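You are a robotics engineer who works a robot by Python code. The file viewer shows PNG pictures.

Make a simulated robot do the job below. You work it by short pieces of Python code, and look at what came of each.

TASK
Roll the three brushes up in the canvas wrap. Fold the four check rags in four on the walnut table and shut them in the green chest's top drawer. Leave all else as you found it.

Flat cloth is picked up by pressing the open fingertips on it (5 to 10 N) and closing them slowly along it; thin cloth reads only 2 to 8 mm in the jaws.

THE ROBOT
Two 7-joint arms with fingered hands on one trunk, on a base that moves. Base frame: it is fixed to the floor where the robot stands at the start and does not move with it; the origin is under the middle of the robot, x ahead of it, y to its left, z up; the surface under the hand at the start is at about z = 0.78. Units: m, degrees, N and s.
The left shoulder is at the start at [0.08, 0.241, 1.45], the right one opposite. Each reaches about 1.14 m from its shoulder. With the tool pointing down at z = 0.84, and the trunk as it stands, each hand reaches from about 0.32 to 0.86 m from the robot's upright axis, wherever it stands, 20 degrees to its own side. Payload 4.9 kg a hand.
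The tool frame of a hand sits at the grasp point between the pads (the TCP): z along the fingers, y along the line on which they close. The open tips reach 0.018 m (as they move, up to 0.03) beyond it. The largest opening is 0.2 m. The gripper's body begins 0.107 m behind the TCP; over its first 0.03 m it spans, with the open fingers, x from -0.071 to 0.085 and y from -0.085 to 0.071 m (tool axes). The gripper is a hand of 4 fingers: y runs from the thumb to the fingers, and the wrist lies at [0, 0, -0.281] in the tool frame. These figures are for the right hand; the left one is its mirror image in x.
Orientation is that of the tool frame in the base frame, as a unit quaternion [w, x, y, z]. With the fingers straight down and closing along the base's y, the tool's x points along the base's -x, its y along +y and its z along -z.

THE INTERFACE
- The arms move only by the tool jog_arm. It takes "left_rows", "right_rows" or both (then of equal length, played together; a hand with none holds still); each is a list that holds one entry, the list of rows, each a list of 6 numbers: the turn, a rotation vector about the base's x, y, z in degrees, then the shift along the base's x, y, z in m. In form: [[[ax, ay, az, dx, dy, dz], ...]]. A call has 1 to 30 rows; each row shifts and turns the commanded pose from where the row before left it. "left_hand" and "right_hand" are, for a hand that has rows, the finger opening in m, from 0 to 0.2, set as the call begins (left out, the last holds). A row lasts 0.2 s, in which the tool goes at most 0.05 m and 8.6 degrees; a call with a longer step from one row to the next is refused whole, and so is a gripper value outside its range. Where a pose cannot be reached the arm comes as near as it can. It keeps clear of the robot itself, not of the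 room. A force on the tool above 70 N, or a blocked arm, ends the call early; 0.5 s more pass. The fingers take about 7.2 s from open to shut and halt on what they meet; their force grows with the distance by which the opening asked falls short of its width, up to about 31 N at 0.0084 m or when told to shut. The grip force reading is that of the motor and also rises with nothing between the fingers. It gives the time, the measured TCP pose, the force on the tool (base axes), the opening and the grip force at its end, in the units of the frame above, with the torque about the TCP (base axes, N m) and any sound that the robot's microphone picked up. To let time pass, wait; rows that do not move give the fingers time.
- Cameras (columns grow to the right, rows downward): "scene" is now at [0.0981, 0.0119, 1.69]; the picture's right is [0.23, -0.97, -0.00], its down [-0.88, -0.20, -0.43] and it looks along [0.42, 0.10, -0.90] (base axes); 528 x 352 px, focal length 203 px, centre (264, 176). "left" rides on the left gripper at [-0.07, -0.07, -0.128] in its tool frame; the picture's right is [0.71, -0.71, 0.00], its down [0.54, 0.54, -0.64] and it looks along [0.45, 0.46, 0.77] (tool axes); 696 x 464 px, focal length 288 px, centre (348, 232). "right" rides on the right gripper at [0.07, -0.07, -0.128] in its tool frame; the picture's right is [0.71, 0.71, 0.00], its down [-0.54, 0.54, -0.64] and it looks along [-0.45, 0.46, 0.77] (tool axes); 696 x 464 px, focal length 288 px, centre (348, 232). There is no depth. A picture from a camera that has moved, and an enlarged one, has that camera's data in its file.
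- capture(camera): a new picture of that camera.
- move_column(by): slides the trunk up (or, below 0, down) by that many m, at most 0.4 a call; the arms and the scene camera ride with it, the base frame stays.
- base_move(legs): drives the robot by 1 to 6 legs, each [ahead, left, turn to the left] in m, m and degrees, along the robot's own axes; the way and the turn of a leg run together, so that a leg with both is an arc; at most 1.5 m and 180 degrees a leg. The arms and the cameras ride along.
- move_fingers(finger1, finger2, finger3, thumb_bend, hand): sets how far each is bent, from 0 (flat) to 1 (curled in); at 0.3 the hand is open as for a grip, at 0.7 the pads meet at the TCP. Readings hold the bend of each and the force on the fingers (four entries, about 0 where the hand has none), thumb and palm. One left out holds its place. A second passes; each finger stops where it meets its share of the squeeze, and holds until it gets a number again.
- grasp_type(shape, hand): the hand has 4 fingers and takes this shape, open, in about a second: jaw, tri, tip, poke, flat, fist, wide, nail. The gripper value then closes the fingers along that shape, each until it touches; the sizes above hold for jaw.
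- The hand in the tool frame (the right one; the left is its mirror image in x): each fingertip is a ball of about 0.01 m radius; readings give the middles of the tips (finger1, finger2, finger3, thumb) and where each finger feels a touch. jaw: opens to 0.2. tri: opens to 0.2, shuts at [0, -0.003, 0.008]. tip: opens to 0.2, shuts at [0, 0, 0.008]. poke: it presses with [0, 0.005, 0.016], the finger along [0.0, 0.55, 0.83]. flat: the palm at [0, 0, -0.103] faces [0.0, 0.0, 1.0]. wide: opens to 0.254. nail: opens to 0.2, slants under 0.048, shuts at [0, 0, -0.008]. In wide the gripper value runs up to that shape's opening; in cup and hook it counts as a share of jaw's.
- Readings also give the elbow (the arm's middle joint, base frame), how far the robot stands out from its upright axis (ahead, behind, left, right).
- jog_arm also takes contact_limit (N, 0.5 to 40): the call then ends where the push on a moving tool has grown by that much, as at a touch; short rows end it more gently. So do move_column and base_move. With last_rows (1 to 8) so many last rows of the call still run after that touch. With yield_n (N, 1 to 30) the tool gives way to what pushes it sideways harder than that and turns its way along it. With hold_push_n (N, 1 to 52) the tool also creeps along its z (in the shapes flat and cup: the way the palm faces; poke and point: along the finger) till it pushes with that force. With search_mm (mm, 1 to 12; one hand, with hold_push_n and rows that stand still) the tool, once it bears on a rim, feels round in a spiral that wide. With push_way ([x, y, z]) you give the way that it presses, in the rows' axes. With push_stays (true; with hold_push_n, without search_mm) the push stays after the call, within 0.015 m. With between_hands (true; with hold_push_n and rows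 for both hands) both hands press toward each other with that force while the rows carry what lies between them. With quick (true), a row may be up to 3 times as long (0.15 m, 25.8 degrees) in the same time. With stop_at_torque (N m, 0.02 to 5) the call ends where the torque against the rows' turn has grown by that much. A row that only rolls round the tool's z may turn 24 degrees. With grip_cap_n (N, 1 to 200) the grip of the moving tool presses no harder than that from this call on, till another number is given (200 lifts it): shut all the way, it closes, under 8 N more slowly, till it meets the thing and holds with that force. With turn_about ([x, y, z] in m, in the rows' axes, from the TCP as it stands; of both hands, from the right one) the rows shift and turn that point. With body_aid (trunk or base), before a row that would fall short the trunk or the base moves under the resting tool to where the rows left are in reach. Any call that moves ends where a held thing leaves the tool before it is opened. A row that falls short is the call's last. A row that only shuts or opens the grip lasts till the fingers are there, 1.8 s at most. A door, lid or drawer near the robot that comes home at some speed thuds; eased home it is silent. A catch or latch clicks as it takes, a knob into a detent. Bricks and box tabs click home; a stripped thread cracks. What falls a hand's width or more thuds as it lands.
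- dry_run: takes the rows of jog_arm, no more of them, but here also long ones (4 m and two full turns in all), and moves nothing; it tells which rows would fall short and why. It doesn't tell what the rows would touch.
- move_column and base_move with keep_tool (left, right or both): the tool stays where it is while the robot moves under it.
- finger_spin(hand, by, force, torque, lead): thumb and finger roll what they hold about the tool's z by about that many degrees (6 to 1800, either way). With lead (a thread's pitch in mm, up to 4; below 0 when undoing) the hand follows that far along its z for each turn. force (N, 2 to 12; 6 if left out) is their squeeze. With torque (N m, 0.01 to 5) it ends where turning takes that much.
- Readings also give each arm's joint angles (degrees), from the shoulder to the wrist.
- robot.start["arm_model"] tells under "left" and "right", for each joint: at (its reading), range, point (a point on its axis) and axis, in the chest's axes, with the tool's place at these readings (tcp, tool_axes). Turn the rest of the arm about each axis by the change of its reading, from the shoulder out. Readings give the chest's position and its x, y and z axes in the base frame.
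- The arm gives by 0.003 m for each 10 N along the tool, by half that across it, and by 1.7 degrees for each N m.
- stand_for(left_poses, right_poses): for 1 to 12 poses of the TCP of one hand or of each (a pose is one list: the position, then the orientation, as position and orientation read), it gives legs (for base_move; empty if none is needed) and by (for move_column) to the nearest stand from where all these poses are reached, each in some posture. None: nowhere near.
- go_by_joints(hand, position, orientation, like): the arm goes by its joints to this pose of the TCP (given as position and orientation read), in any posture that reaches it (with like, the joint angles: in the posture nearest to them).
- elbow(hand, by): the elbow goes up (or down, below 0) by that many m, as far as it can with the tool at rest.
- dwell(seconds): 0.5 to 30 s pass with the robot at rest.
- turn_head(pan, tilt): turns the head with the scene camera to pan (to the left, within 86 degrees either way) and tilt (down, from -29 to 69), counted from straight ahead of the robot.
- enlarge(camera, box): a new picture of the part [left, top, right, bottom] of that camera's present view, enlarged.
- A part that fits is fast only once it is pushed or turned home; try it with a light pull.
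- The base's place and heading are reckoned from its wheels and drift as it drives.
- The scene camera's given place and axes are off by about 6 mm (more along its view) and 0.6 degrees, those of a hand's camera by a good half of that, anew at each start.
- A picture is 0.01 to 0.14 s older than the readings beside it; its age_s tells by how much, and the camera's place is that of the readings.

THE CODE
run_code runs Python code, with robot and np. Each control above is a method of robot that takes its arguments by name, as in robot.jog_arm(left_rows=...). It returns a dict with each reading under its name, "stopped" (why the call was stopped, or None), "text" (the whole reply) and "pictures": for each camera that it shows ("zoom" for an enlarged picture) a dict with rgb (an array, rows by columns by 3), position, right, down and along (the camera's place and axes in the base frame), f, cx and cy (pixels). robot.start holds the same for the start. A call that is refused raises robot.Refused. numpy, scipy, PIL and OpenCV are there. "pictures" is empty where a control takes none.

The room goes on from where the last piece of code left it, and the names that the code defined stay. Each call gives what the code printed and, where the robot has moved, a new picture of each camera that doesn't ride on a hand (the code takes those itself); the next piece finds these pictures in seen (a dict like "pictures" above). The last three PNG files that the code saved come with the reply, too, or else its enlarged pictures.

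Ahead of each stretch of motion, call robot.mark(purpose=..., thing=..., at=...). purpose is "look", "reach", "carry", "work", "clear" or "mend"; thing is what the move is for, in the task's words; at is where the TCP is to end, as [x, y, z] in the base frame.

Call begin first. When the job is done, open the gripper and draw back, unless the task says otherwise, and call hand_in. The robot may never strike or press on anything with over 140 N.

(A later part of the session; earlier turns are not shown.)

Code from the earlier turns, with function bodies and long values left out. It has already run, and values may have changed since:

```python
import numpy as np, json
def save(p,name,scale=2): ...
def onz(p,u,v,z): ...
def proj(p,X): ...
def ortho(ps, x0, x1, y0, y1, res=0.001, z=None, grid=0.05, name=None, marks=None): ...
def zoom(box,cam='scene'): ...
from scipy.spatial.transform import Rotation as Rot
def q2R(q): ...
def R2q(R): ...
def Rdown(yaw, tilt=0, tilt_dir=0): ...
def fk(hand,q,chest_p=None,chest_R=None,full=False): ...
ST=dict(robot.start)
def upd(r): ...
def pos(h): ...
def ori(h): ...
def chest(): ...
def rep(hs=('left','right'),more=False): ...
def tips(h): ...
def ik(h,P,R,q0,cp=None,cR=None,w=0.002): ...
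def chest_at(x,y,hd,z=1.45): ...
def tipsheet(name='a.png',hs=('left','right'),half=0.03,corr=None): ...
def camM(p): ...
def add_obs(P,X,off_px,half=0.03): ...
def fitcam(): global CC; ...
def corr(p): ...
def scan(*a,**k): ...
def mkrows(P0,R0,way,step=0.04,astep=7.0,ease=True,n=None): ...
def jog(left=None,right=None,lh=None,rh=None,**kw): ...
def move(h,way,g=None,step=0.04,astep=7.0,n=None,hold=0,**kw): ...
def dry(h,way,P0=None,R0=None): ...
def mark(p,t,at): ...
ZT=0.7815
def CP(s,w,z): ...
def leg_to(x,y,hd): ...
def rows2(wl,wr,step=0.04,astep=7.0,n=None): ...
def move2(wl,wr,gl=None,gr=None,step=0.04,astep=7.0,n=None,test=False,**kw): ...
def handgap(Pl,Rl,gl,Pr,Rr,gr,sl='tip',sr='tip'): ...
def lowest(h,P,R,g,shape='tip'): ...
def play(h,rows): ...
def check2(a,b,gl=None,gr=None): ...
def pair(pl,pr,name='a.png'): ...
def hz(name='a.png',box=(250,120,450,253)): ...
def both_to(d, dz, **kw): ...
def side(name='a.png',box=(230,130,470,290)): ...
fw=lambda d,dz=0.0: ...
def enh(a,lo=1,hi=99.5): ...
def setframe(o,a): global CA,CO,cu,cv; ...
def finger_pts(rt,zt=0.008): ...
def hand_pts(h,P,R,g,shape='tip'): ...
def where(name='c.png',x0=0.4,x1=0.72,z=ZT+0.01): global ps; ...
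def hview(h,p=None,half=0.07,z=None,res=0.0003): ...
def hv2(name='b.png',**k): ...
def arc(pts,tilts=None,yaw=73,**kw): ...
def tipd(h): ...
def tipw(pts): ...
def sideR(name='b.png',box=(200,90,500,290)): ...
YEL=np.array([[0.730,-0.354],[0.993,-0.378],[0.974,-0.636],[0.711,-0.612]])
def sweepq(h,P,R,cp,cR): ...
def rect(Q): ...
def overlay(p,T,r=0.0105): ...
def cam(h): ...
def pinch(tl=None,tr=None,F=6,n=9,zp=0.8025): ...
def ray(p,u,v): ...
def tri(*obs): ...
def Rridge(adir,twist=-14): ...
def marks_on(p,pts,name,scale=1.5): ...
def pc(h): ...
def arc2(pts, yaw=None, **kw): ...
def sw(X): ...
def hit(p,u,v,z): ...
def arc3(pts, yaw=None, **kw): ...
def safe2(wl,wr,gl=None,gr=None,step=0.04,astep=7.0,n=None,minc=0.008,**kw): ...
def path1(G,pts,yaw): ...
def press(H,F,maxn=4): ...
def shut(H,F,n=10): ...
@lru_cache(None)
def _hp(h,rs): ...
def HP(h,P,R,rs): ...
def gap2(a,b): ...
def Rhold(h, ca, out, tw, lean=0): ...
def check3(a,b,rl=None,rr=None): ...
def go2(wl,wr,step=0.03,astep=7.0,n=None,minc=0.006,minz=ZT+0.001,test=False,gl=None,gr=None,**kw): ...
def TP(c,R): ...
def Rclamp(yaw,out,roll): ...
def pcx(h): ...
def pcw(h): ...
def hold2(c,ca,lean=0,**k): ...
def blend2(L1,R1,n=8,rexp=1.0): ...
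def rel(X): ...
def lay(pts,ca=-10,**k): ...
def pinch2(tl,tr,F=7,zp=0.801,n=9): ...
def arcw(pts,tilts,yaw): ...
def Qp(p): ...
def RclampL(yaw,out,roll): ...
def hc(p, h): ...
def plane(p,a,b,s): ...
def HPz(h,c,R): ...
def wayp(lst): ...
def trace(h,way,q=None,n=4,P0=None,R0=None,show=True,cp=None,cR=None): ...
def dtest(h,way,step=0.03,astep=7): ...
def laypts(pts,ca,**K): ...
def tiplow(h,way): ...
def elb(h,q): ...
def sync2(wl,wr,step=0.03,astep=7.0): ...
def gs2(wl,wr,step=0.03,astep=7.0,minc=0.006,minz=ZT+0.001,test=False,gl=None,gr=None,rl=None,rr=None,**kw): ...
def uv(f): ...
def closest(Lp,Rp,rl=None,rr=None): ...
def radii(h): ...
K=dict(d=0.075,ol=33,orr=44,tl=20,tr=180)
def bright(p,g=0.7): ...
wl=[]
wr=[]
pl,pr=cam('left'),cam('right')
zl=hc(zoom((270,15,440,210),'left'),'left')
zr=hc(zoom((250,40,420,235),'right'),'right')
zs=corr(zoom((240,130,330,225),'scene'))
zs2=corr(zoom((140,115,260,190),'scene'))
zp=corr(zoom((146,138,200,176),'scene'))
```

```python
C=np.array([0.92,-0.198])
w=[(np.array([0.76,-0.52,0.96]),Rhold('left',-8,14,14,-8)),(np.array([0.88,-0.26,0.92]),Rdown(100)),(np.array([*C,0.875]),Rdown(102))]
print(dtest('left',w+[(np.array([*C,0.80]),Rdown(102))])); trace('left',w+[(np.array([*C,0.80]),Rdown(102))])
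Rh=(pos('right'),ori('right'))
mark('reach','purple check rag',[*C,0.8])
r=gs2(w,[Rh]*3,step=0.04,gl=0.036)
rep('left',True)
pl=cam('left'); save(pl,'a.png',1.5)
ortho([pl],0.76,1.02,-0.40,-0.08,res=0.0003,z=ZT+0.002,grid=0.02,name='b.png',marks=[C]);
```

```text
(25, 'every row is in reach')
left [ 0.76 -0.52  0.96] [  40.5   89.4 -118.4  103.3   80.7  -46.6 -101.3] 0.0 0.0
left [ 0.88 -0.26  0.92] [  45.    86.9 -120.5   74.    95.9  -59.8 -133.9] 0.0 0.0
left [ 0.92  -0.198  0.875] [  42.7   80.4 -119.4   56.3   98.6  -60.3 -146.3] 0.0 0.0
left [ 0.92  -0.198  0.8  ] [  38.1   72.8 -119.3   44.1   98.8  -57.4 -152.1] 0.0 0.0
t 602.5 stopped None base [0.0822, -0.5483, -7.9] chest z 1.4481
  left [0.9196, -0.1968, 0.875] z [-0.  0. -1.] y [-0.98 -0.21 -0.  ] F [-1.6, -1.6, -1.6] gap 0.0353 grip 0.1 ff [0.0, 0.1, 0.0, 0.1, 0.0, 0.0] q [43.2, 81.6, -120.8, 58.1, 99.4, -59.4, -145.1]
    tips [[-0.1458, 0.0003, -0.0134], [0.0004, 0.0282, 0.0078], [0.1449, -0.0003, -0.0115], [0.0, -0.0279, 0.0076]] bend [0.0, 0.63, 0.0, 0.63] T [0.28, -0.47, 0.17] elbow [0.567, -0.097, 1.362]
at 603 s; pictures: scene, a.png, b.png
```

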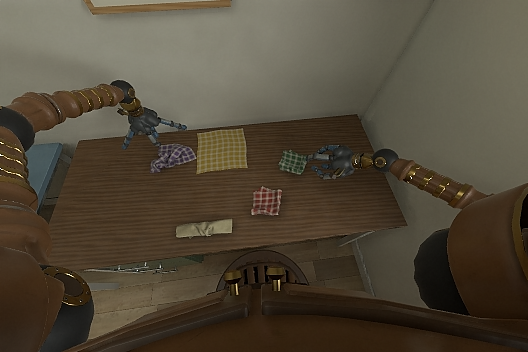

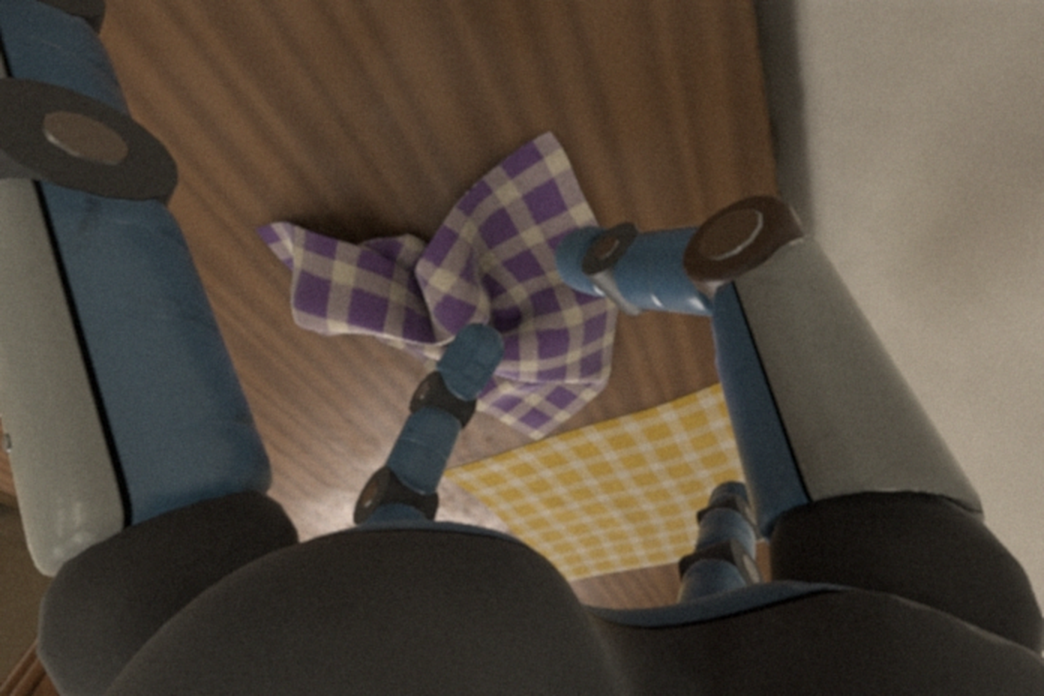

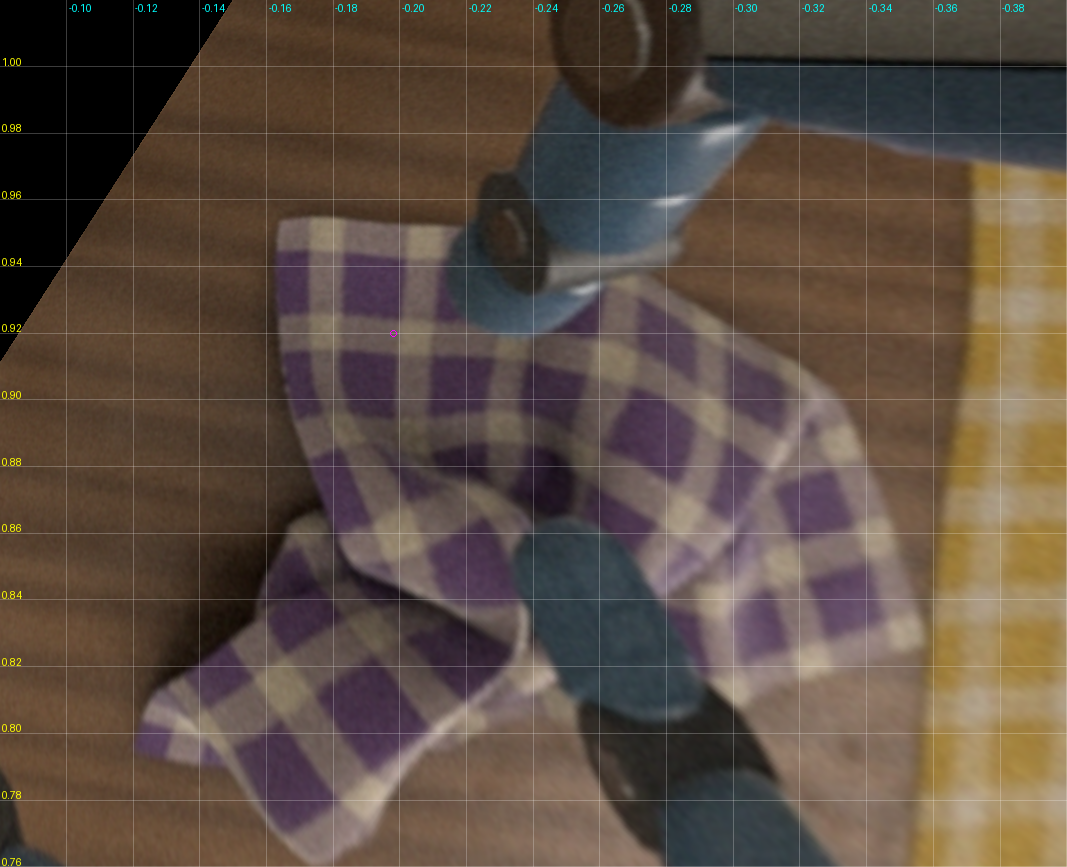

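```python
C=np.array([0.919,-0.194])
mark('reach','purple check rag',[*C,0.8])
pinch2(C,None,F=7.5,zp=0.8003,n=8)
rep('left',True)
zl=zoom((200,40,560,330),'left'); zs=corr(zoom((135,125,205,180),'scene')); save(bright(zl,0.8),'a.png',1.5); save(bright(zs,0.8),'b.png',2)
```

```text
pressed [('left', 0.7992, 6.7)] 0
shut [('left', 0.8009, 5.5, 0.0187, 30.8)]
t 609.2 stopped None base [0.0822, -0.5483, -7.9] chest z 1.449
  left [0.9198, -0.1942, 0.8009] z [ 0.  0. -1.] y [-0.98 -0.21 -0.  ] F [0.9, -1.7, 5.5] gap 0.0 grip 30.8 ff [0.0, 0.1, 0.0, 0.0, 0.1, 0.0] q [39.2, 73.6, -120.2, 46.1, 98.8, -56.9, -151.0]
    tips [[-0.115, 0.0002, 0.0063], [-0.0001, 0.0096, 0.0089], [0.119, -0.0009, 0.0051], [-0.0005, -0.0091, 0.0087]] bend [0.26, 0.69, 0.24, 0.7] T [0.25, -0.05, 0.34] elbow [0.569, -0.133, 1.303]
at 609 s; pictures: scene, a.png, b.png
```

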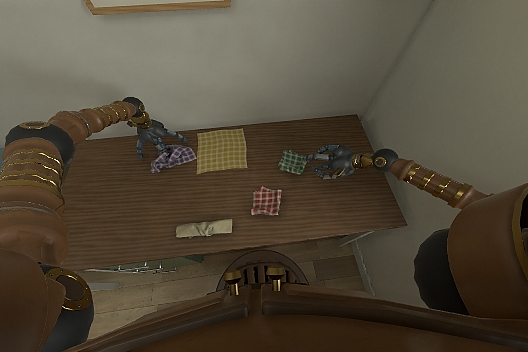

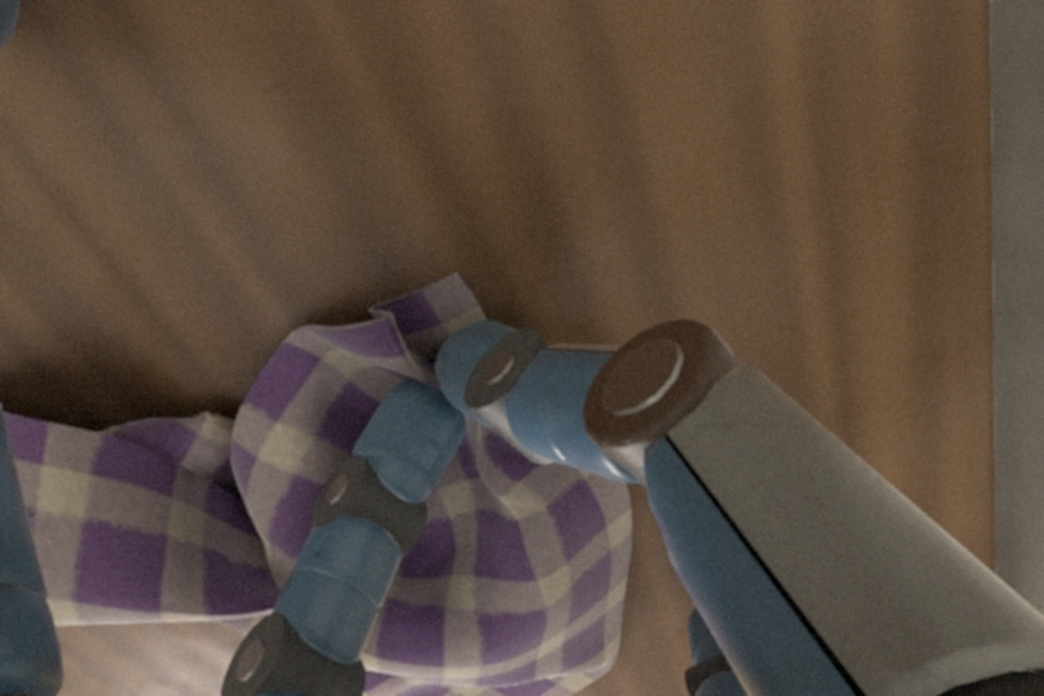

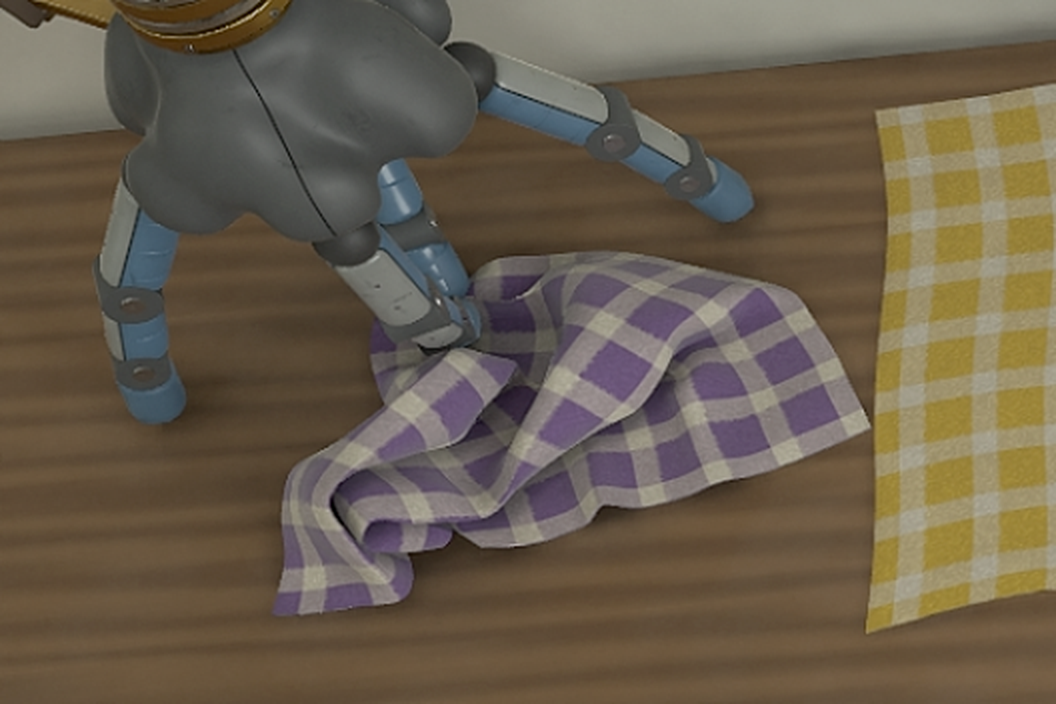

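```python
OL=pcx('left')
wl=[HPz('left',(0.90,-0.195,0.87),Rdown(101)),HPz('left',(0.84,-0.205,1.0),Rhold('left',8,4,0)),HPz('left',(0.76,-0.25,1.12),Rhold('left',6,10,0)),HPz('left',(0.67,-0.35,1.17),Rhold('left',5,14,0))]
wr=[(pos('right'),ori('right')),TP((0.61,-0.86,0.95),Rhold('right',-15,55,180,-10)),TP((0.635,-0.72,0.97),Rhold('right',0,70,180)),TP((0.65,-0.58,0.97),Rhold('right',10,80,180))]
trace('left',wl); print(elb('right',trace('right',wr)))
mark('work','purple check rag',wl[-1][0])
r=gs2(wl,wr,step=0.03,astep=6)
rep(); print(tipd('left'),ST['left_elbow'])
pl,pr=cam('left'),cam('right'); pair(pl,pr,'a.png'); zs=corr(zoom((120,90,270,200),'scene')); save(bright(zs,0.8),'b.png',2)
```

```text
left [ 0.9   -0.195  0.879] [  45.4   82.3 -121.    62.5   97.7  -59.  -143.9] 0.0 0.0
left [ 0.84  -0.205  1.009] [  57.1   94.8 -116.8   86.9  100.3  -61.  -138.7] 0.0 0.0
left [ 0.76  -0.249  1.129] [  67.5  104.2 -107.9  106.7  106.5  -61.8 -133.9] 0.0 0.0
left [ 0.67  -0.348  1.179] [  69.2  109.3 -102.1  124.1  107.2  -57.2 -119.3] 0.0 0.0
right [ 0.594 -0.912  0.911] [  91.6   66.9 -123.5  113.1   83.2  -29.    23.3] 0.0 0.0
right [ 0.608 -0.866  0.955] [  86.1   61.3 -112.5  104.4  110.3  -49.1    3.1] 0.0 0.0
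right [ 0.635 -0.728  0.973] [  66.4   52.9 -103.8   90.1  125.1  -63.7   -2.6] 0.0 0.0
right [ 0.651 -0.588  0.971] [ 46.6  46.3 -95.8  77.8 131.7 -67.9  -9.6] 0.0 0.0
[[ 0.342 -1.035  1.137]
 [ 0.7   -0.86   1.02 ]]
t 614.3 stopped None base [0.0822, -0.5483, -7.9] chest z 1.448
  left [0.6698, -0.3473, 1.1762] z [ 0.02 -0.24 -0.97] y [-1.   -0.09  0.  ] F [0.0, -0.4, -1.7] gap 0.0 grip 31.0 ff [0.0, 0.1, 0.1, 0.0, 0.0, 0.0] q [70.1, 108.1, -101.0, 125.0, 106.1, -58.3, -118.4]
  right [0.6514, -0.5873, 0.9716] z [-0.17  0.97 -0.18] y [0.98 0.17 0.01] F [2.3, -1.4, -2.6] gap 0.0409 grip 0.0 ff [0.0, 0.1, 0.0, 0.0, 0.0, 0.0] q [47.4, 46.7, -96.6, 79.3, 131.6, -67.1, -9.4]
0.017 [0.423, 0.037, 1.58]
at 615 s; pictures: scene, a.png, b.png
```

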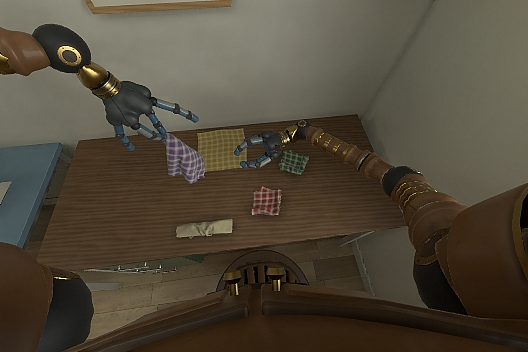

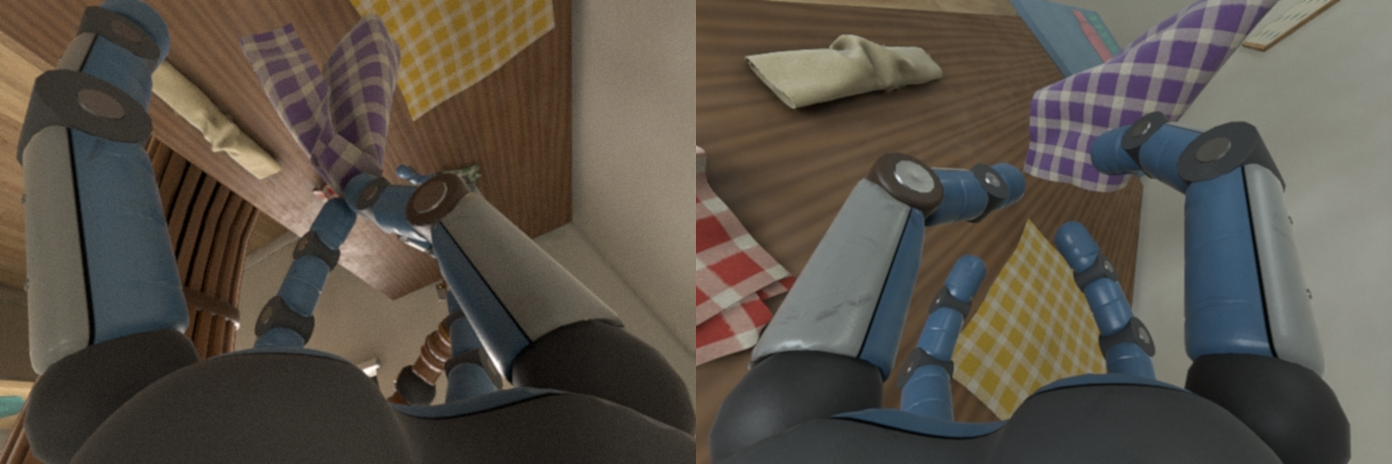

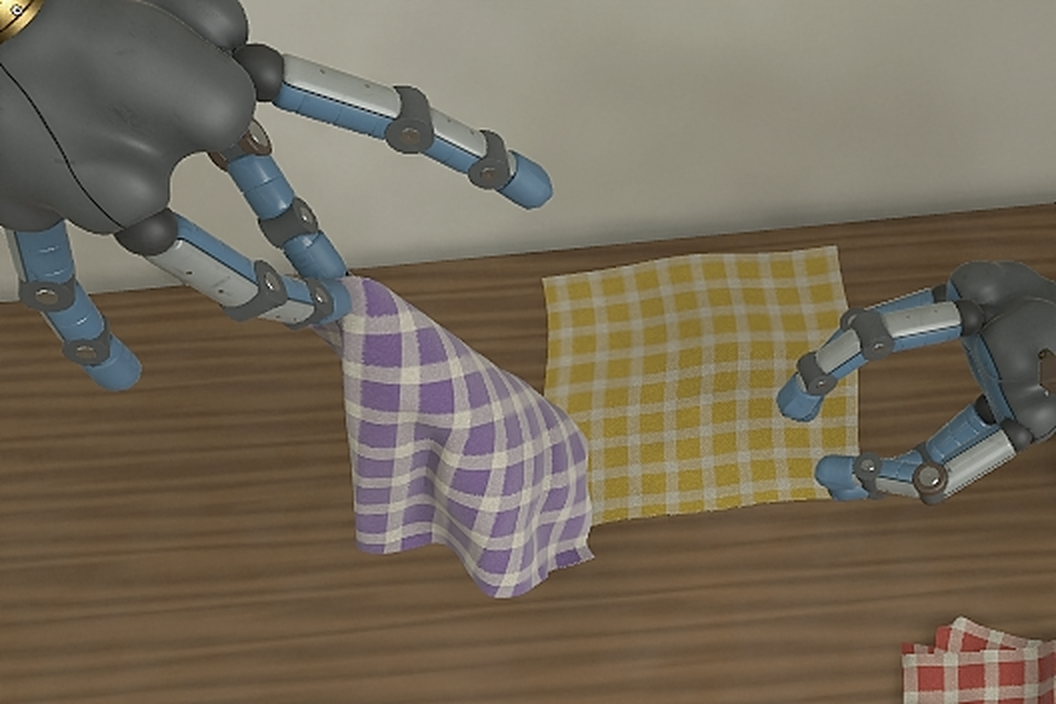

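```python
zl=hc(zoom((215,0,435,215),'left'),'left'); zr=hc(zoom((310,0,600,210),'right'),'right'); zs=corr(zoom((150,125,220,190),'scene'))
save(bright(zl,0.8),'a.png',1.6); save(bright(zr,0.8),'b.png',1.6); save(bright(zs,0.8),'c.png',2); print(pcw('left'),zl['position'],zr['position'],ST['left_fingertips'])
```

```text
[ 0.66886164 -0.34937419  1.16742121] [ 0.7309 -0.2418  1.2824] [ 0.6017 -0.7113  1.0625] [[-0.1162, 0.0, 0.0058], [-0.0001, 0.0096, 0.0089], [0.1161, 0.001, 0.0073], [-0.0003, -0.0074, 0.0091]]
at 618 s; pictures: a.png, b.png, c.png
```

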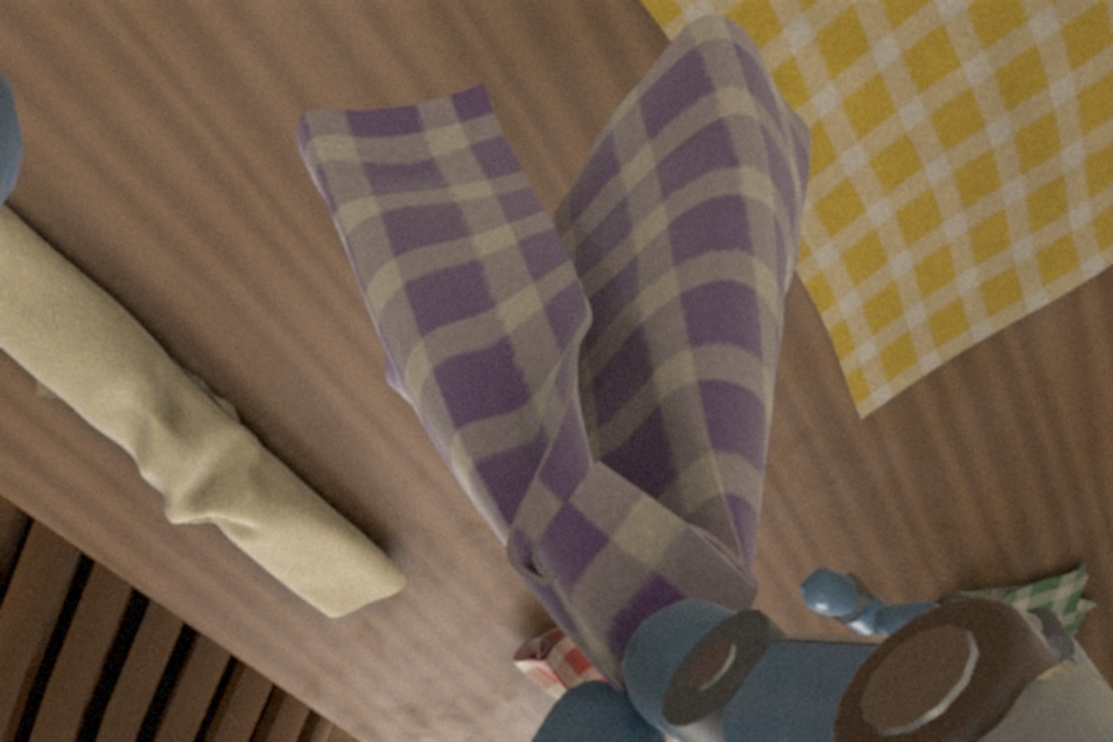

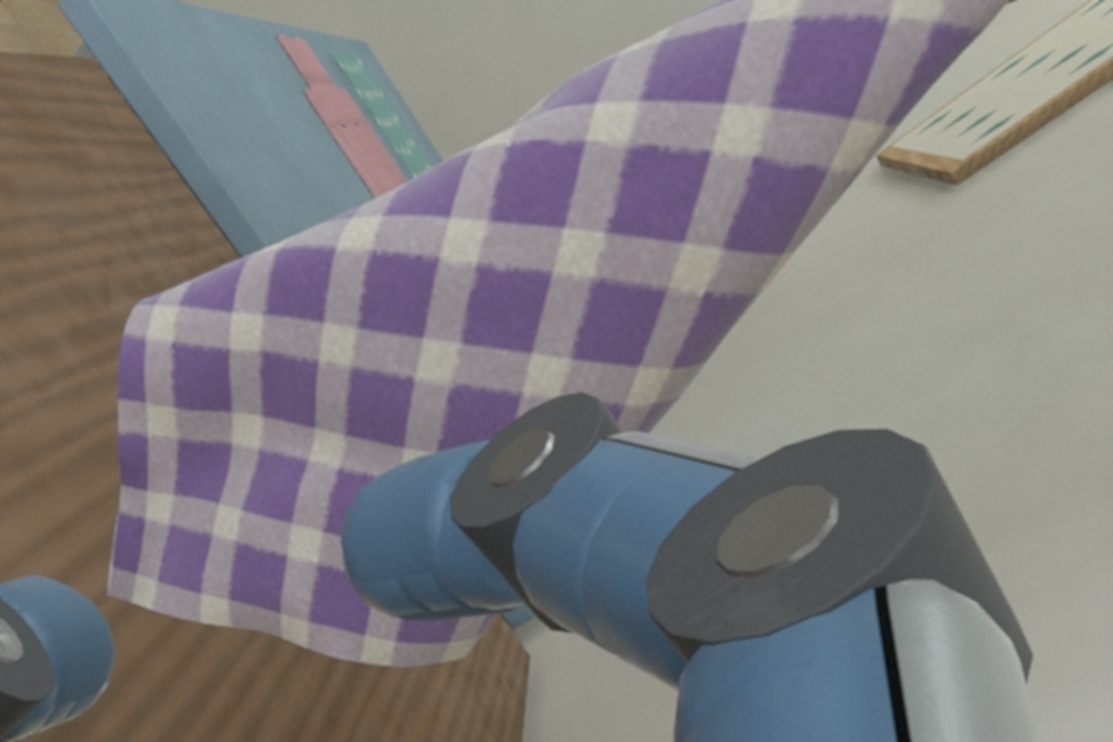

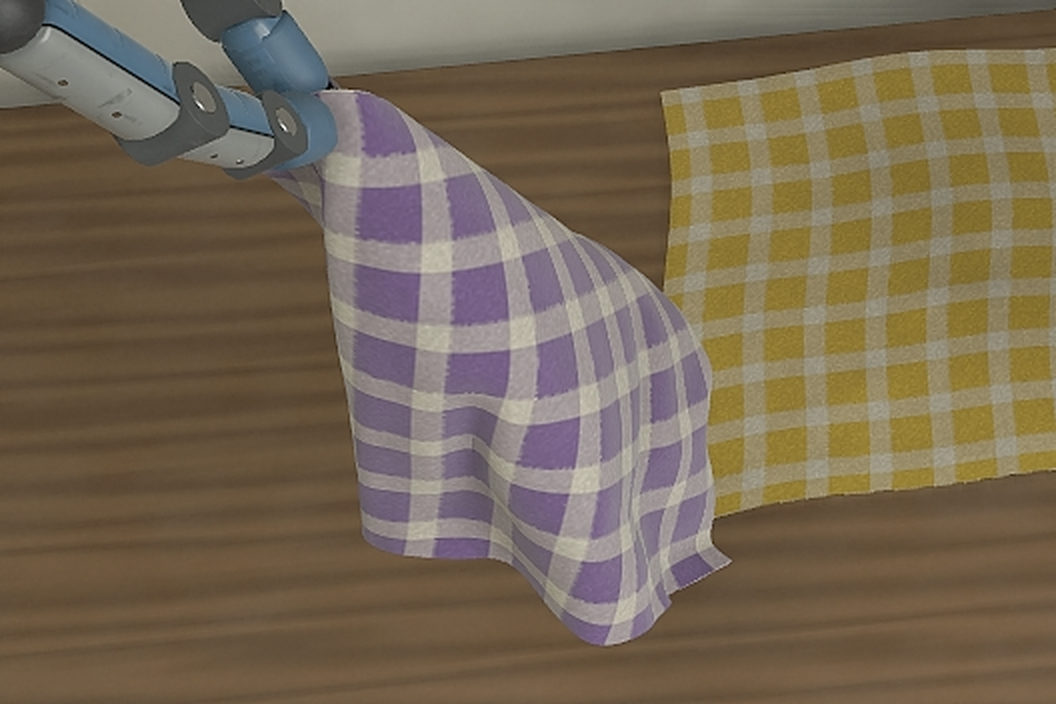

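```python
A0=pcw('left')
for nm,a in (('tucked',(555,220)),('nl',(483,86)),('lflute',(300,125)),('rflute',(710,18)),('r2',(810,140)),('edge top',(745,570)),('edge mid',(690,520)),('held corner',(596,462))):
    o,d=ray(zl,a[0]/1.6,a[1]/1.6); print(nm,[ (round(float(np.linalg.norm(hit(zl,a[0]/1.6,a[1]/1.6,z)-A0)),3),hit(zl,a[0]/1.6,a[1]/1.6,z).round(3).tolist()) for z in ((0.99,0.96,0.93) if a[1]<400 else (1.15,1.13))])
X=tri((zs,732/2,562/2),(zr,108/1.6,597/1.6)); print('diag',X,np.round(proj(zl,X[0])*1.6))
X=tri((zs,605/2,645/2),(zr,135/1.6,303/1.6)); print('nearflute',X,np.round(proj(zl,X[0])*1.6))
X=tri((zs,365/2,540/2),(zl,300/1.6,125/1.6)); print('lflute',X)
X=tri((zs,708/2,370/2),(zl,810/1.6,140/1.6)); print('r2',X,np.round(proj(zr,X[0])*1.6))
X=tri((zr,490/1.6,625/1.6),(zl,735/1.6,22/1.6)); print('rflute',X,np.round(proj(zs,X[0])*2))
```

```text
tucked [(0.178, [0.683, -0.342, 0.99]), (0.208, [0.679, -0.352, 0.96]), (0.238, [0.674, -0.362, 0.93])]
nl [(0.184, [0.691, -0.308, 0.99]), (0.211, [0.687, -0.314, 0.96]), (0.239, [0.683, -0.321, 0.93])]
lflute [(0.19, [0.652, -0.284, 0.99]), (0.218, [0.644, -0.288, 0.96]), (0.246, [0.636, -0.292, 0.93])]
rflute [(0.193, [0.742, -0.334, 0.99]), (0.22, [0.743, -0.344, 0.96]), (0.249, [0.744, -0.353, 0.93])]
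r2 [(0.195, [0.747, -0.374, 0.99]), (0.226, [0.749, -0.387, 0.96]), (0.256, [0.75, -0.401, 0.93])]
edge top [(0.032, [0.696, -0.349, 1.15]), (0.046, [0.691, -0.365, 1.13])]
edge mid [(0.035, [0.695, -0.334, 1.15]), (0.043, [0.69, -0.348, 1.13])]
held corner [(0.044, [0.691, -0.316, 1.15]), (0.047, [0.685, -0.327, 1.13])]
diag (array([ 0.6523, -0.4048,  0.8758]), [0.0001, 0.0001]) [573. 291.]
nearflute (array([ 0.5923, -0.3673,  0.9355]), [0.0005, 0.0005]) [401. 403.]
lflute (array([ 0.6437, -0.2885,  0.959 ]), [0.0004, 0.0004])
r2 (array([ 0.7466, -0.4114,  0.891 ]), [0.0087, 0.0087]) [310. 774.]
rflute (array([ 0.753 , -0.3525,  0.9563]), [0.0053, 0.0053]) [526. 278.]
at 618 s; pictures: none, as the robot has not moved
```

```python
K1=np.array([0.687,-0.314,0.96]); c0=pcw('left'); OL=pcx('left')
for rot,c1,f in ((-70,(0.60,-0.52,1.17),35),(-76,(0.58,-0.56,1.17),30),(-83,(0.58,-0.60,1.17),25)):
    Rz=Rot.from_euler('z',rot,degrees=True); c1=np.array(c1)
    wl=[HPz('left',c0+(c1-c0)*k,Rot.from_euler('z',rot*k,degrees=True)*ori('left')) for k in (0.33,0.66,1)]
    E1=c1+Rz.apply(K1-c0); Rb=Rhold('right',f,84,180); zb=Rb.apply([0,0,1]); Pc=E1+[0,0,0.025]+0.018*zb
    w=[TP(Pc-0.12*zb,Rb),TP(Pc,Rb)]
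    print(rot,dtest('left',wl),trace('left',wl,show=False),Pc.round(3)); print('   ',dtest('right',w),trace('right',w[:1],show=False))
```

```text
-70 (12, 'every row is in reach') [  43.6  101.7  -97.4  119.7  110.5  -74.3 -165.6] [ 0.629 -0.51   0.986]
    (10, 'every row is in reach') [  12.7   58.1  -85.2   30.9  143.7 -106.6  -28.1]
-76 (13, 'every row is in reach') [  37.8  101.4  -97.2  119.3  110.4  -74.7 -166. ] [ 0.61  -0.554  0.986]
    (9, 'every row is in reach') [ 29.3  55.1 -88.8  50.  141.3 -99.3 -22.3]
-83 (14, 'every row is in reach') [  31.4  100.6  -97.2  115.2  110.7  -76.6 -170.4] [ 0.61  -0.597  0.986]
    (11, 'every row is in reach') [ 38.5  54.2 -90.5  55.9 140.4 -97.3 -20.7]
at 618 s; pictures: scene
```

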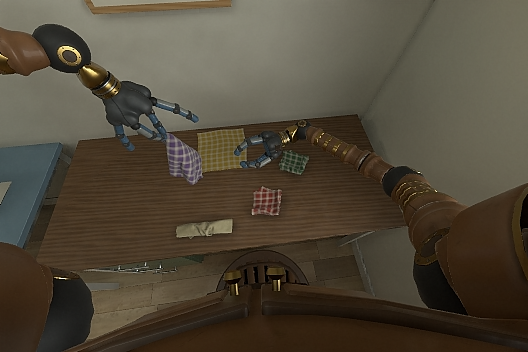

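```python
rot=-78; c1=np.array((0.58,-0.55,1.17)); Rz=Rot.from_euler('z',rot,degrees=True)
wl=[HPz('left',c0+(c1-c0)*k,Rot.from_euler('z',rot*k,degrees=True)*ori('left')) for k in (0.33,0.66,1)]
E1=c1+Rz.apply(K1-c0); Rb=Rhold('right',28,84,180); zb=Rb.apply([0,0,1]); Pc=E1+[0,0,0.025]+0.018*zb
wr=[TP(Pc-0.14*zb,Rb)]
mark('work','purple check rag',wl[-1][0])
r=go2(wl,wr,step=0.025,astep=6)
rep(); print(tipd('left'))
upd(robot.dwell(seconds=0.5))
pl,pr=cam('left'),cam('right'); pair(pl,pr,'a.png'); zs=corr(zoom((195,120,300,215),'scene')); save(bright(zs,0.8),'b.png',2)
```

```text
t 621.9 stopped None base [0.0822, -0.5483, -7.9] chest z 1.4481
  left [0.5818, -0.5506, 1.179] z [-0.23 -0.07 -0.97] y [-0.29  0.96 -0.  ] F [1.2, -1.9, 0.9] gap 0.0 grip 31.0 ff [0.1, 0.0, 0.0, 0.0, 0.0, 0.0] q [39.7, 101.6, -96.8, 121.0, 110.4, -75.0, -168.4]
  right [0.6792, -0.6745, 1.0008] z [-0.47  0.88 -0.1 ] y [ 0.88  0.47 -0.  ] F [2.4, -2.7, -0.9] gap 0.0409 grip 0.0 ff [0.0, 0.0, 0.0, 0.0, 0.0, 0.1] q [31.9, 54.9, -88.9, 52.5, 141.2, -97.6, -21.0]
0.018
at 623 s; pictures: scene, a.png, b.png
```

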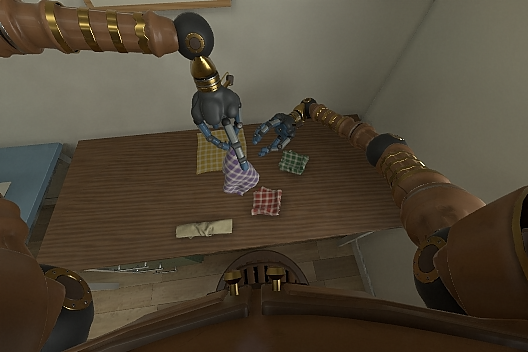

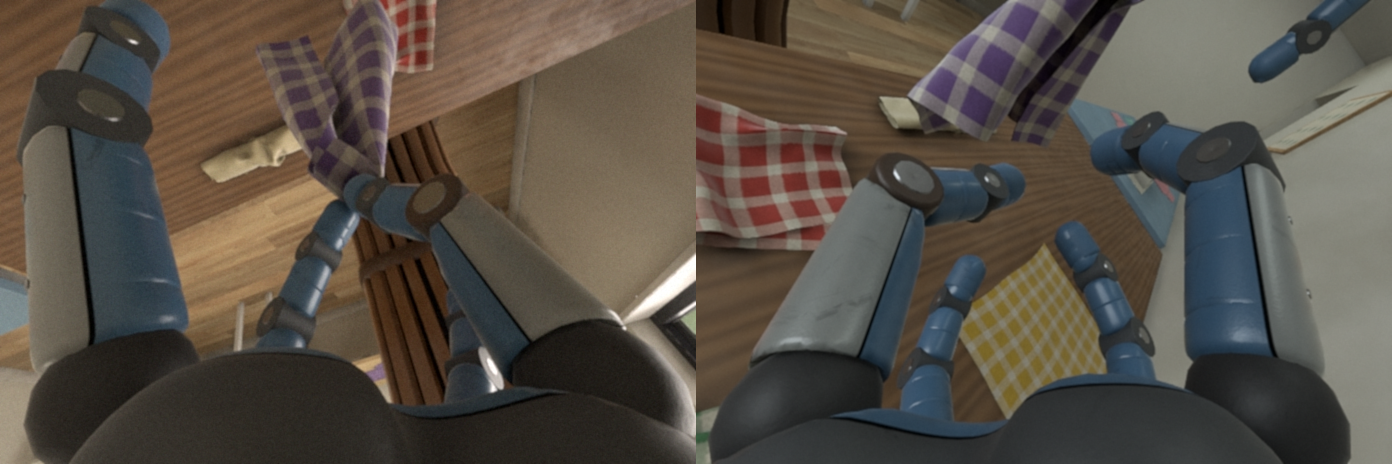

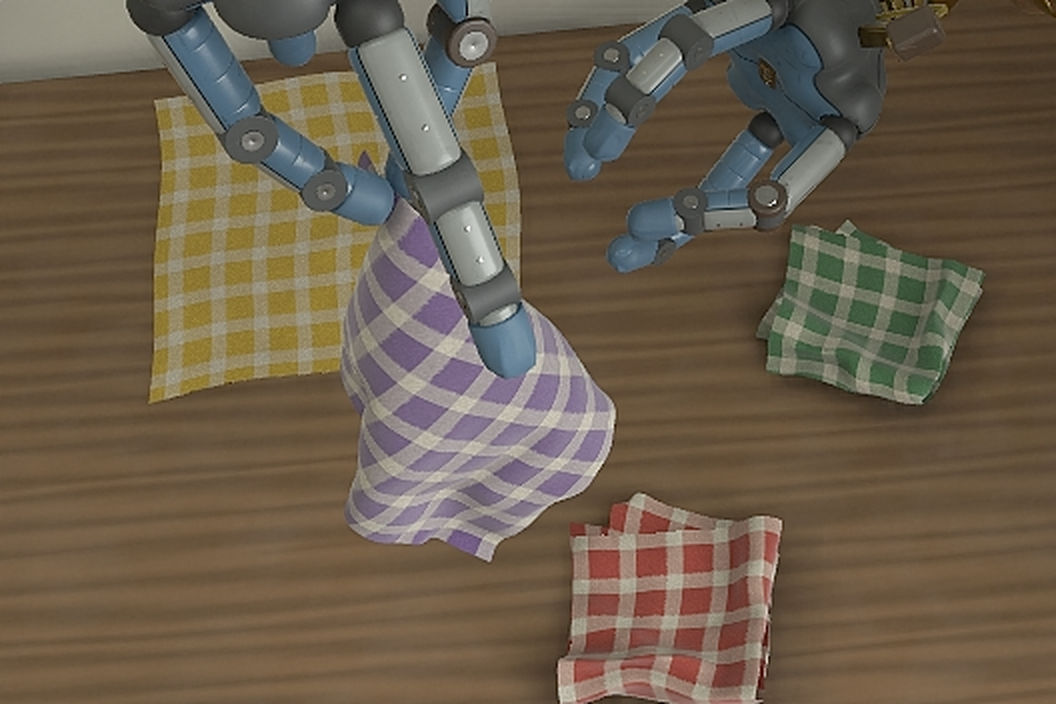

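```python
zl=hc(zoom((235,0,420,150),'left'),'left'); zr=hc(zoom((200,0,460,170),'right'),'right')
save(bright(zl,0.8),'a.png',1.6); save(bright(zr,0.7),'b.png',1.6); print(zl['position'],zr['position'],pcw('left'))
```

```text
[ 0.6969 -0.5881  1.2853] [ 0.6739 -0.8136  1.0831] [ 0.57836848 -0.55027581  1.17070894]
at 624 s; pictures: a.png, b.png
```

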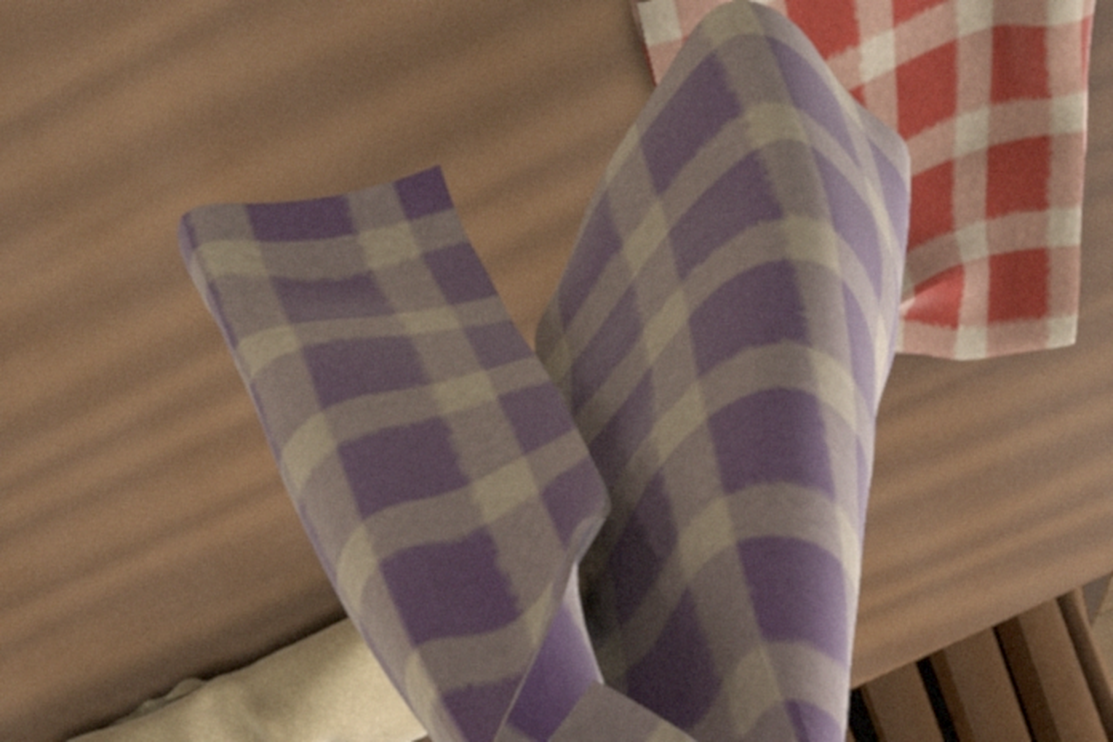

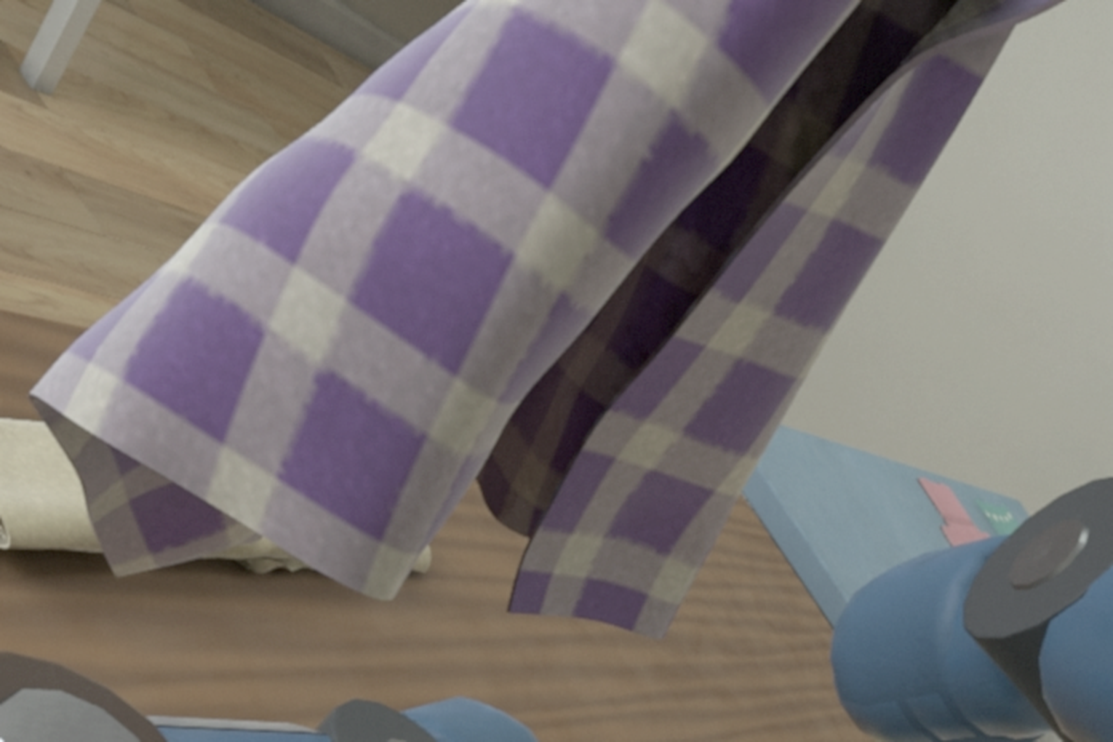

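```python
G={}
for nm,a,b in (('K1',(441,166),(508,611)),('bend',(185,215),(665,637)),('x11',(393,245),(573,555)),('x21',(230,258),(670,580)),('x12',(425,320),(650,445)),('x13',(462,392),(732,325)),('edge2',(495,305),(595,425)),('rflute',(735,2),(388,598)),('rf2',(778,118),(468,412)),('rf3',(808,238),(560,240))):
    X=tri((zl,a[0]/1.6,a[1]/1.6),(zr,b[0]/1.6,b[1]/1.6)); G[nm]=X[0]; print(nm,X)
for nm,a,zz in (('tk1',(625,160),0.965),('tk2',(545,330),0.95),('tk3',(640,245),0.99),('tk4',(662,320),1.02)):
    print(nm,hit(zl,a[0]/1.6,a[1]/1.6,zz).round(3))
```

```text
K1 (array([ 0.608 , -0.5571,  0.9589]), [0.0019, 0.0019])
bend (array([ 0.6282, -0.5119,  0.9684]), [0.0017, 0.0017])
x11 (array([ 0.6057, -0.5432,  0.9737]), [0.0019, 0.0019])
x21 (array([ 0.6202, -0.517 ,  0.9797]), [0.0025, 0.0025])
x12 (array([ 0.6012, -0.5455,  1.0033]), [0.0021, 0.0021])
x13 (array([ 0.5974, -0.5488,  1.0313]), [0.0027, 0.0027])
edge2 (array([ 0.5946, -0.5575,  0.9997]), [0.0031, 0.0031])
rflute (array([ 0.6067, -0.618 ,  0.9708]), [0.0011, 0.0011])
rf2 (array([ 0.596 , -0.6153,  1.0023]), [0.0025, 0.0025])
rf3 (array([ 0.5875, -0.6106,  1.0294]), [0.0027, 0.0027])
tk1 [ 0.595 -0.589  0.965]
tk2 [ 0.571 -0.558  0.95 ]
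tk3 [ 0.589 -0.585  0.99 ]
tk4 [ 0.588 -0.583  1.02 ]
at 624 s; pictures: none, as the robot has not moved
```

```python
zs=corr(zoom((215,140,270,200),'scene')); save(bright(zs,0.8),'a.png',2)
apex=np.array([0.572,-0.565,1.16])
def sheet(bot,n=8,m=12):
    P=[]
    for a,b in zip(bot[:-1],bot[1:]):
        for u in np.linspace(0,1,n):
            B_=np.array(a)*(1-u)+np.array(b)*u
            for w in np.linspace(0,0.9,m*2): P.append(B_*(1-w)+apex*w)
    return np.array(P)
other=sheet([(0.571,-0.556,0.95),(0.595,-0.589,0.965),(0.6067,-0.618,0.971),(0.58,-0.635,0.95),(0.55,-0.64,0.925),(0.51,-0.555,0.876)])
# bulge of the flute (it is not a straight generator)
other=np.vstack([other,[G['rf2'],G['rf3'],(0.58,-0.603,1.06)]])
nflap=np.array([0.89,-0.42,0.2]); nflap/=np.linalg.norm(nflap)
Pc=np.array([0.607,-0.538,0.984]); res=[]
for f in (-10,0,10,20,30,40):
    for roll in (0,-20,-35,-50,-60):
        for out in (78,88,98):
            R=Rhold('right',f,out,180)*Rot.from_euler('z',roll,degrees=True)
            for sg in (1,):
                y=R.apply([0,1,0])
                if roll and y[2]<0: R=Rhold('right',f,out,180)*Rot.from_euler('z',-roll,degrees=True); y=R.apply([0,1,0])
                for rin in (0.05,0.146):
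                    H_=HP('right',*TP(Pc,R),(rin,0.026,0.068,0.026))
                    D=np.linalg.norm(H_[:,None,:3]-other[None],axis=2)-H_[:,None,3]
                    res.append((round(float(D.min()),3),f,roll,out,rin,round(float(y@nflap),2),int(np.unravel_index(D.argmin(),D.shape)[0]),int((D.min(1)<0).sum())))
res=[r_ for r_ in res if r_[5]>0.45]; res.sort(key=lambda r_:(r_[7],-r_[0]))
for r_ in res[:25]: print(r_)
```

```text
(0.009, 40, -60, 98, 0.146, 0.48, 63, 0)
(0.008, 30, -60, 98, 0.146, 0.55, 63, 0)
(0.006, 10, -60, 98, 0.146, 0.64, 63, 0)
(0.006, 20, -60, 98, 0.146, 0.6, 63, 0)
(0.005, 20, -60, 88, 0.146, 0.5, 63, 0)
(0.004, 0, -60, 98, 0.146, 0.66, 62, 0)
(0.003, 10, -60, 88, 0.146, 0.56, 63, 0)
(0.002, 40, -50, 98, 0.146, 0.51, 63, 0)
(-0.0, 30, -50, 98, 0.146, 0.6, 63, 1)
(-0.001, 30, -50, 88, 0.146, 0.49, 63, 1)
(-0.002, 20, -50, 98, 0.146, 0.67, 63, 1)
(-0.002, 10, -50, 98, 0.146, 0.73, 62, 2)
(-0.003, 0, -60, 88, 0.146, 0.6, 53, 2)
(-0.004, 0, -50, 98, 0.146, 0.77, 62, 2)
(-0.004, 10, -60, 78, 0.146, 0.47, 55, 2)
(-0.003, 20, -50, 88, 0.146, 0.58, 63, 3)
(-0.004, -10, -60, 98, 0.146, 0.67, 67, 3)
(-0.007, -10, -60, 88, 0.146, 0.64, 52, 3)
(-0.008, 20, -35, 98, 0.146, 0.73, 63, 3)
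(-0.008, 40, -35, 98, 0.146, 0.52, 63, 3)
(-0.009, 30, -35, 98, 0.146, 0.63, 63, 3)
(-0.004, 10, -50, 88, 0.146, 0.65, 63, 4)
(-0.008, -10, 0, 78, 0.146, 0.95, 58, 4)
(-0.005, 20, -50, 78, 0.146, 0.48, 63, 5)
(-0.006, -10, -60, 98, 0.05, 0.67, 10, 5)
at 624 s; pictures: a.png
```

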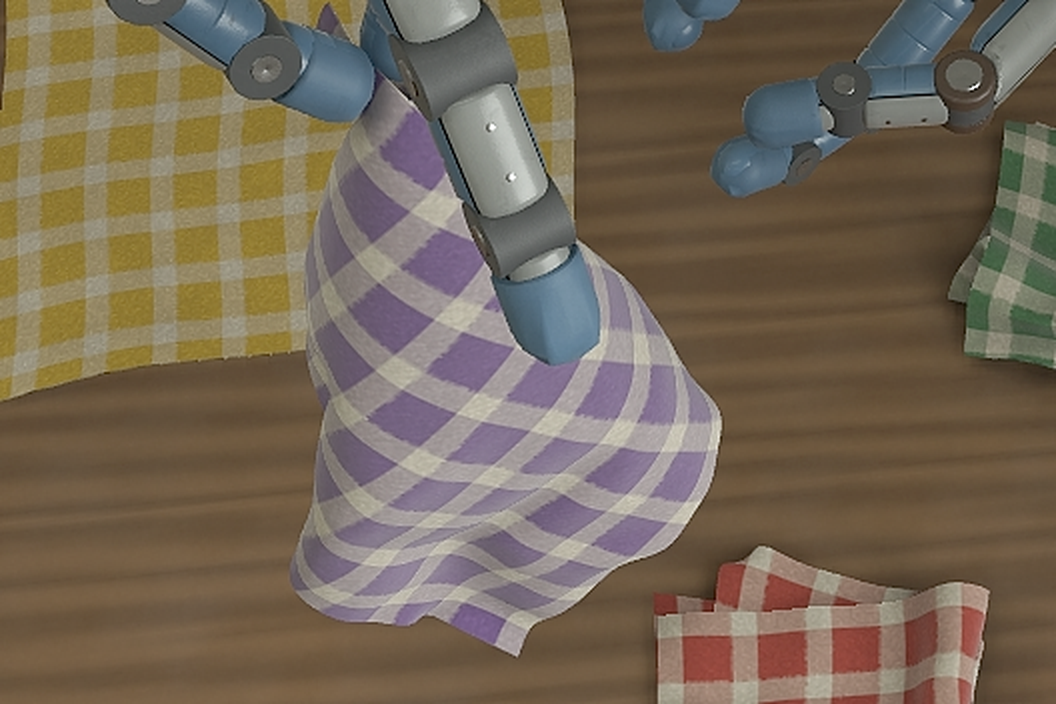

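```python
def Rroll(f,out,roll):
    R=Rhold('right',f,out,180)*Rot.from_euler('z',roll,degrees=True)
    if R.apply([0,1,0])[2]<0: R=Rhold('right',f,out,180)*Rot.from_euler('z',-roll,degrees=True)
    return R
Rb=Rroll(20,92,48); zb=Rb.apply([0,0,1]); Pc=np.array([0.6065,-0.538,0.987])
wr=[TP(Pc-0.085*zb,Rb),TP(Pc,Rb)]
print(Rb.as_matrix().round(2).T, dtest('right',wr)); trace('right',wr)
mark('reach','purple check rag',wr[-1][0])
upd(robot.move_fingers(hand='right',finger1=0.0,finger2=0.61,thumb_bend=0.61))
Lh=(pos('left'),ori('left'))
r=gs2([Lh],wr[:1],step=0.02,astep=5,rr=(0.146,0.032,0.068,0.032))
rep('right'); print(radii('right'))
zl=hc(zoom((235,0,420,150),'left'),'left'); pr=cam('right')
T=TP(Pc,Rb); tp=T[0]+Rb.apply(np.array(ST['right_fingertips']))
marks_on(bright(zl,0.8),{'P':Pc,'f2':tp[1],'th':tp[3]},'a.png',1.4); marks_on(bright(pr,0.8),{'P':Pc,'f2':tp[1],'th':tp[3]},'b.png',1.6)
```

```text
[[-0.69 -0.28  0.67]
 [ 0.64  0.2   0.74]
 [-0.34  0.94  0.03]] (12, 'every row is in reach')
right [ 0.638 -0.625  0.984] [ 39.3  41.1 -82.4  62.7 134.2 -91.6 -63.6] 0.0 0.0
right [ 0.609 -0.546  0.987] [ 39.   37.2 -84.7  71.2 131.4 -83.2 -60.3] 0.0 0.0
t 628.4 stopped None base [0.0822, -0.5483, -7.9] chest z 1.4491
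  right [0.6386, -0.6251, 0.9839] z [-0.34  0.94  0.04] y [0.64 0.2  0.74] F [4.1, -2.9, -0.3] gap 0.1299 grip 0.1 ff [0.0, 0.0, 0.0, 0.1, 0.1, 0.0] q [39.6, 41.0, -82.8, 63.4, 134.3, -91.2, -63.7]
(0.146, 0.032, 0.068, 0.033)
at 628 s; pictures: scene, a.png, b.png
```

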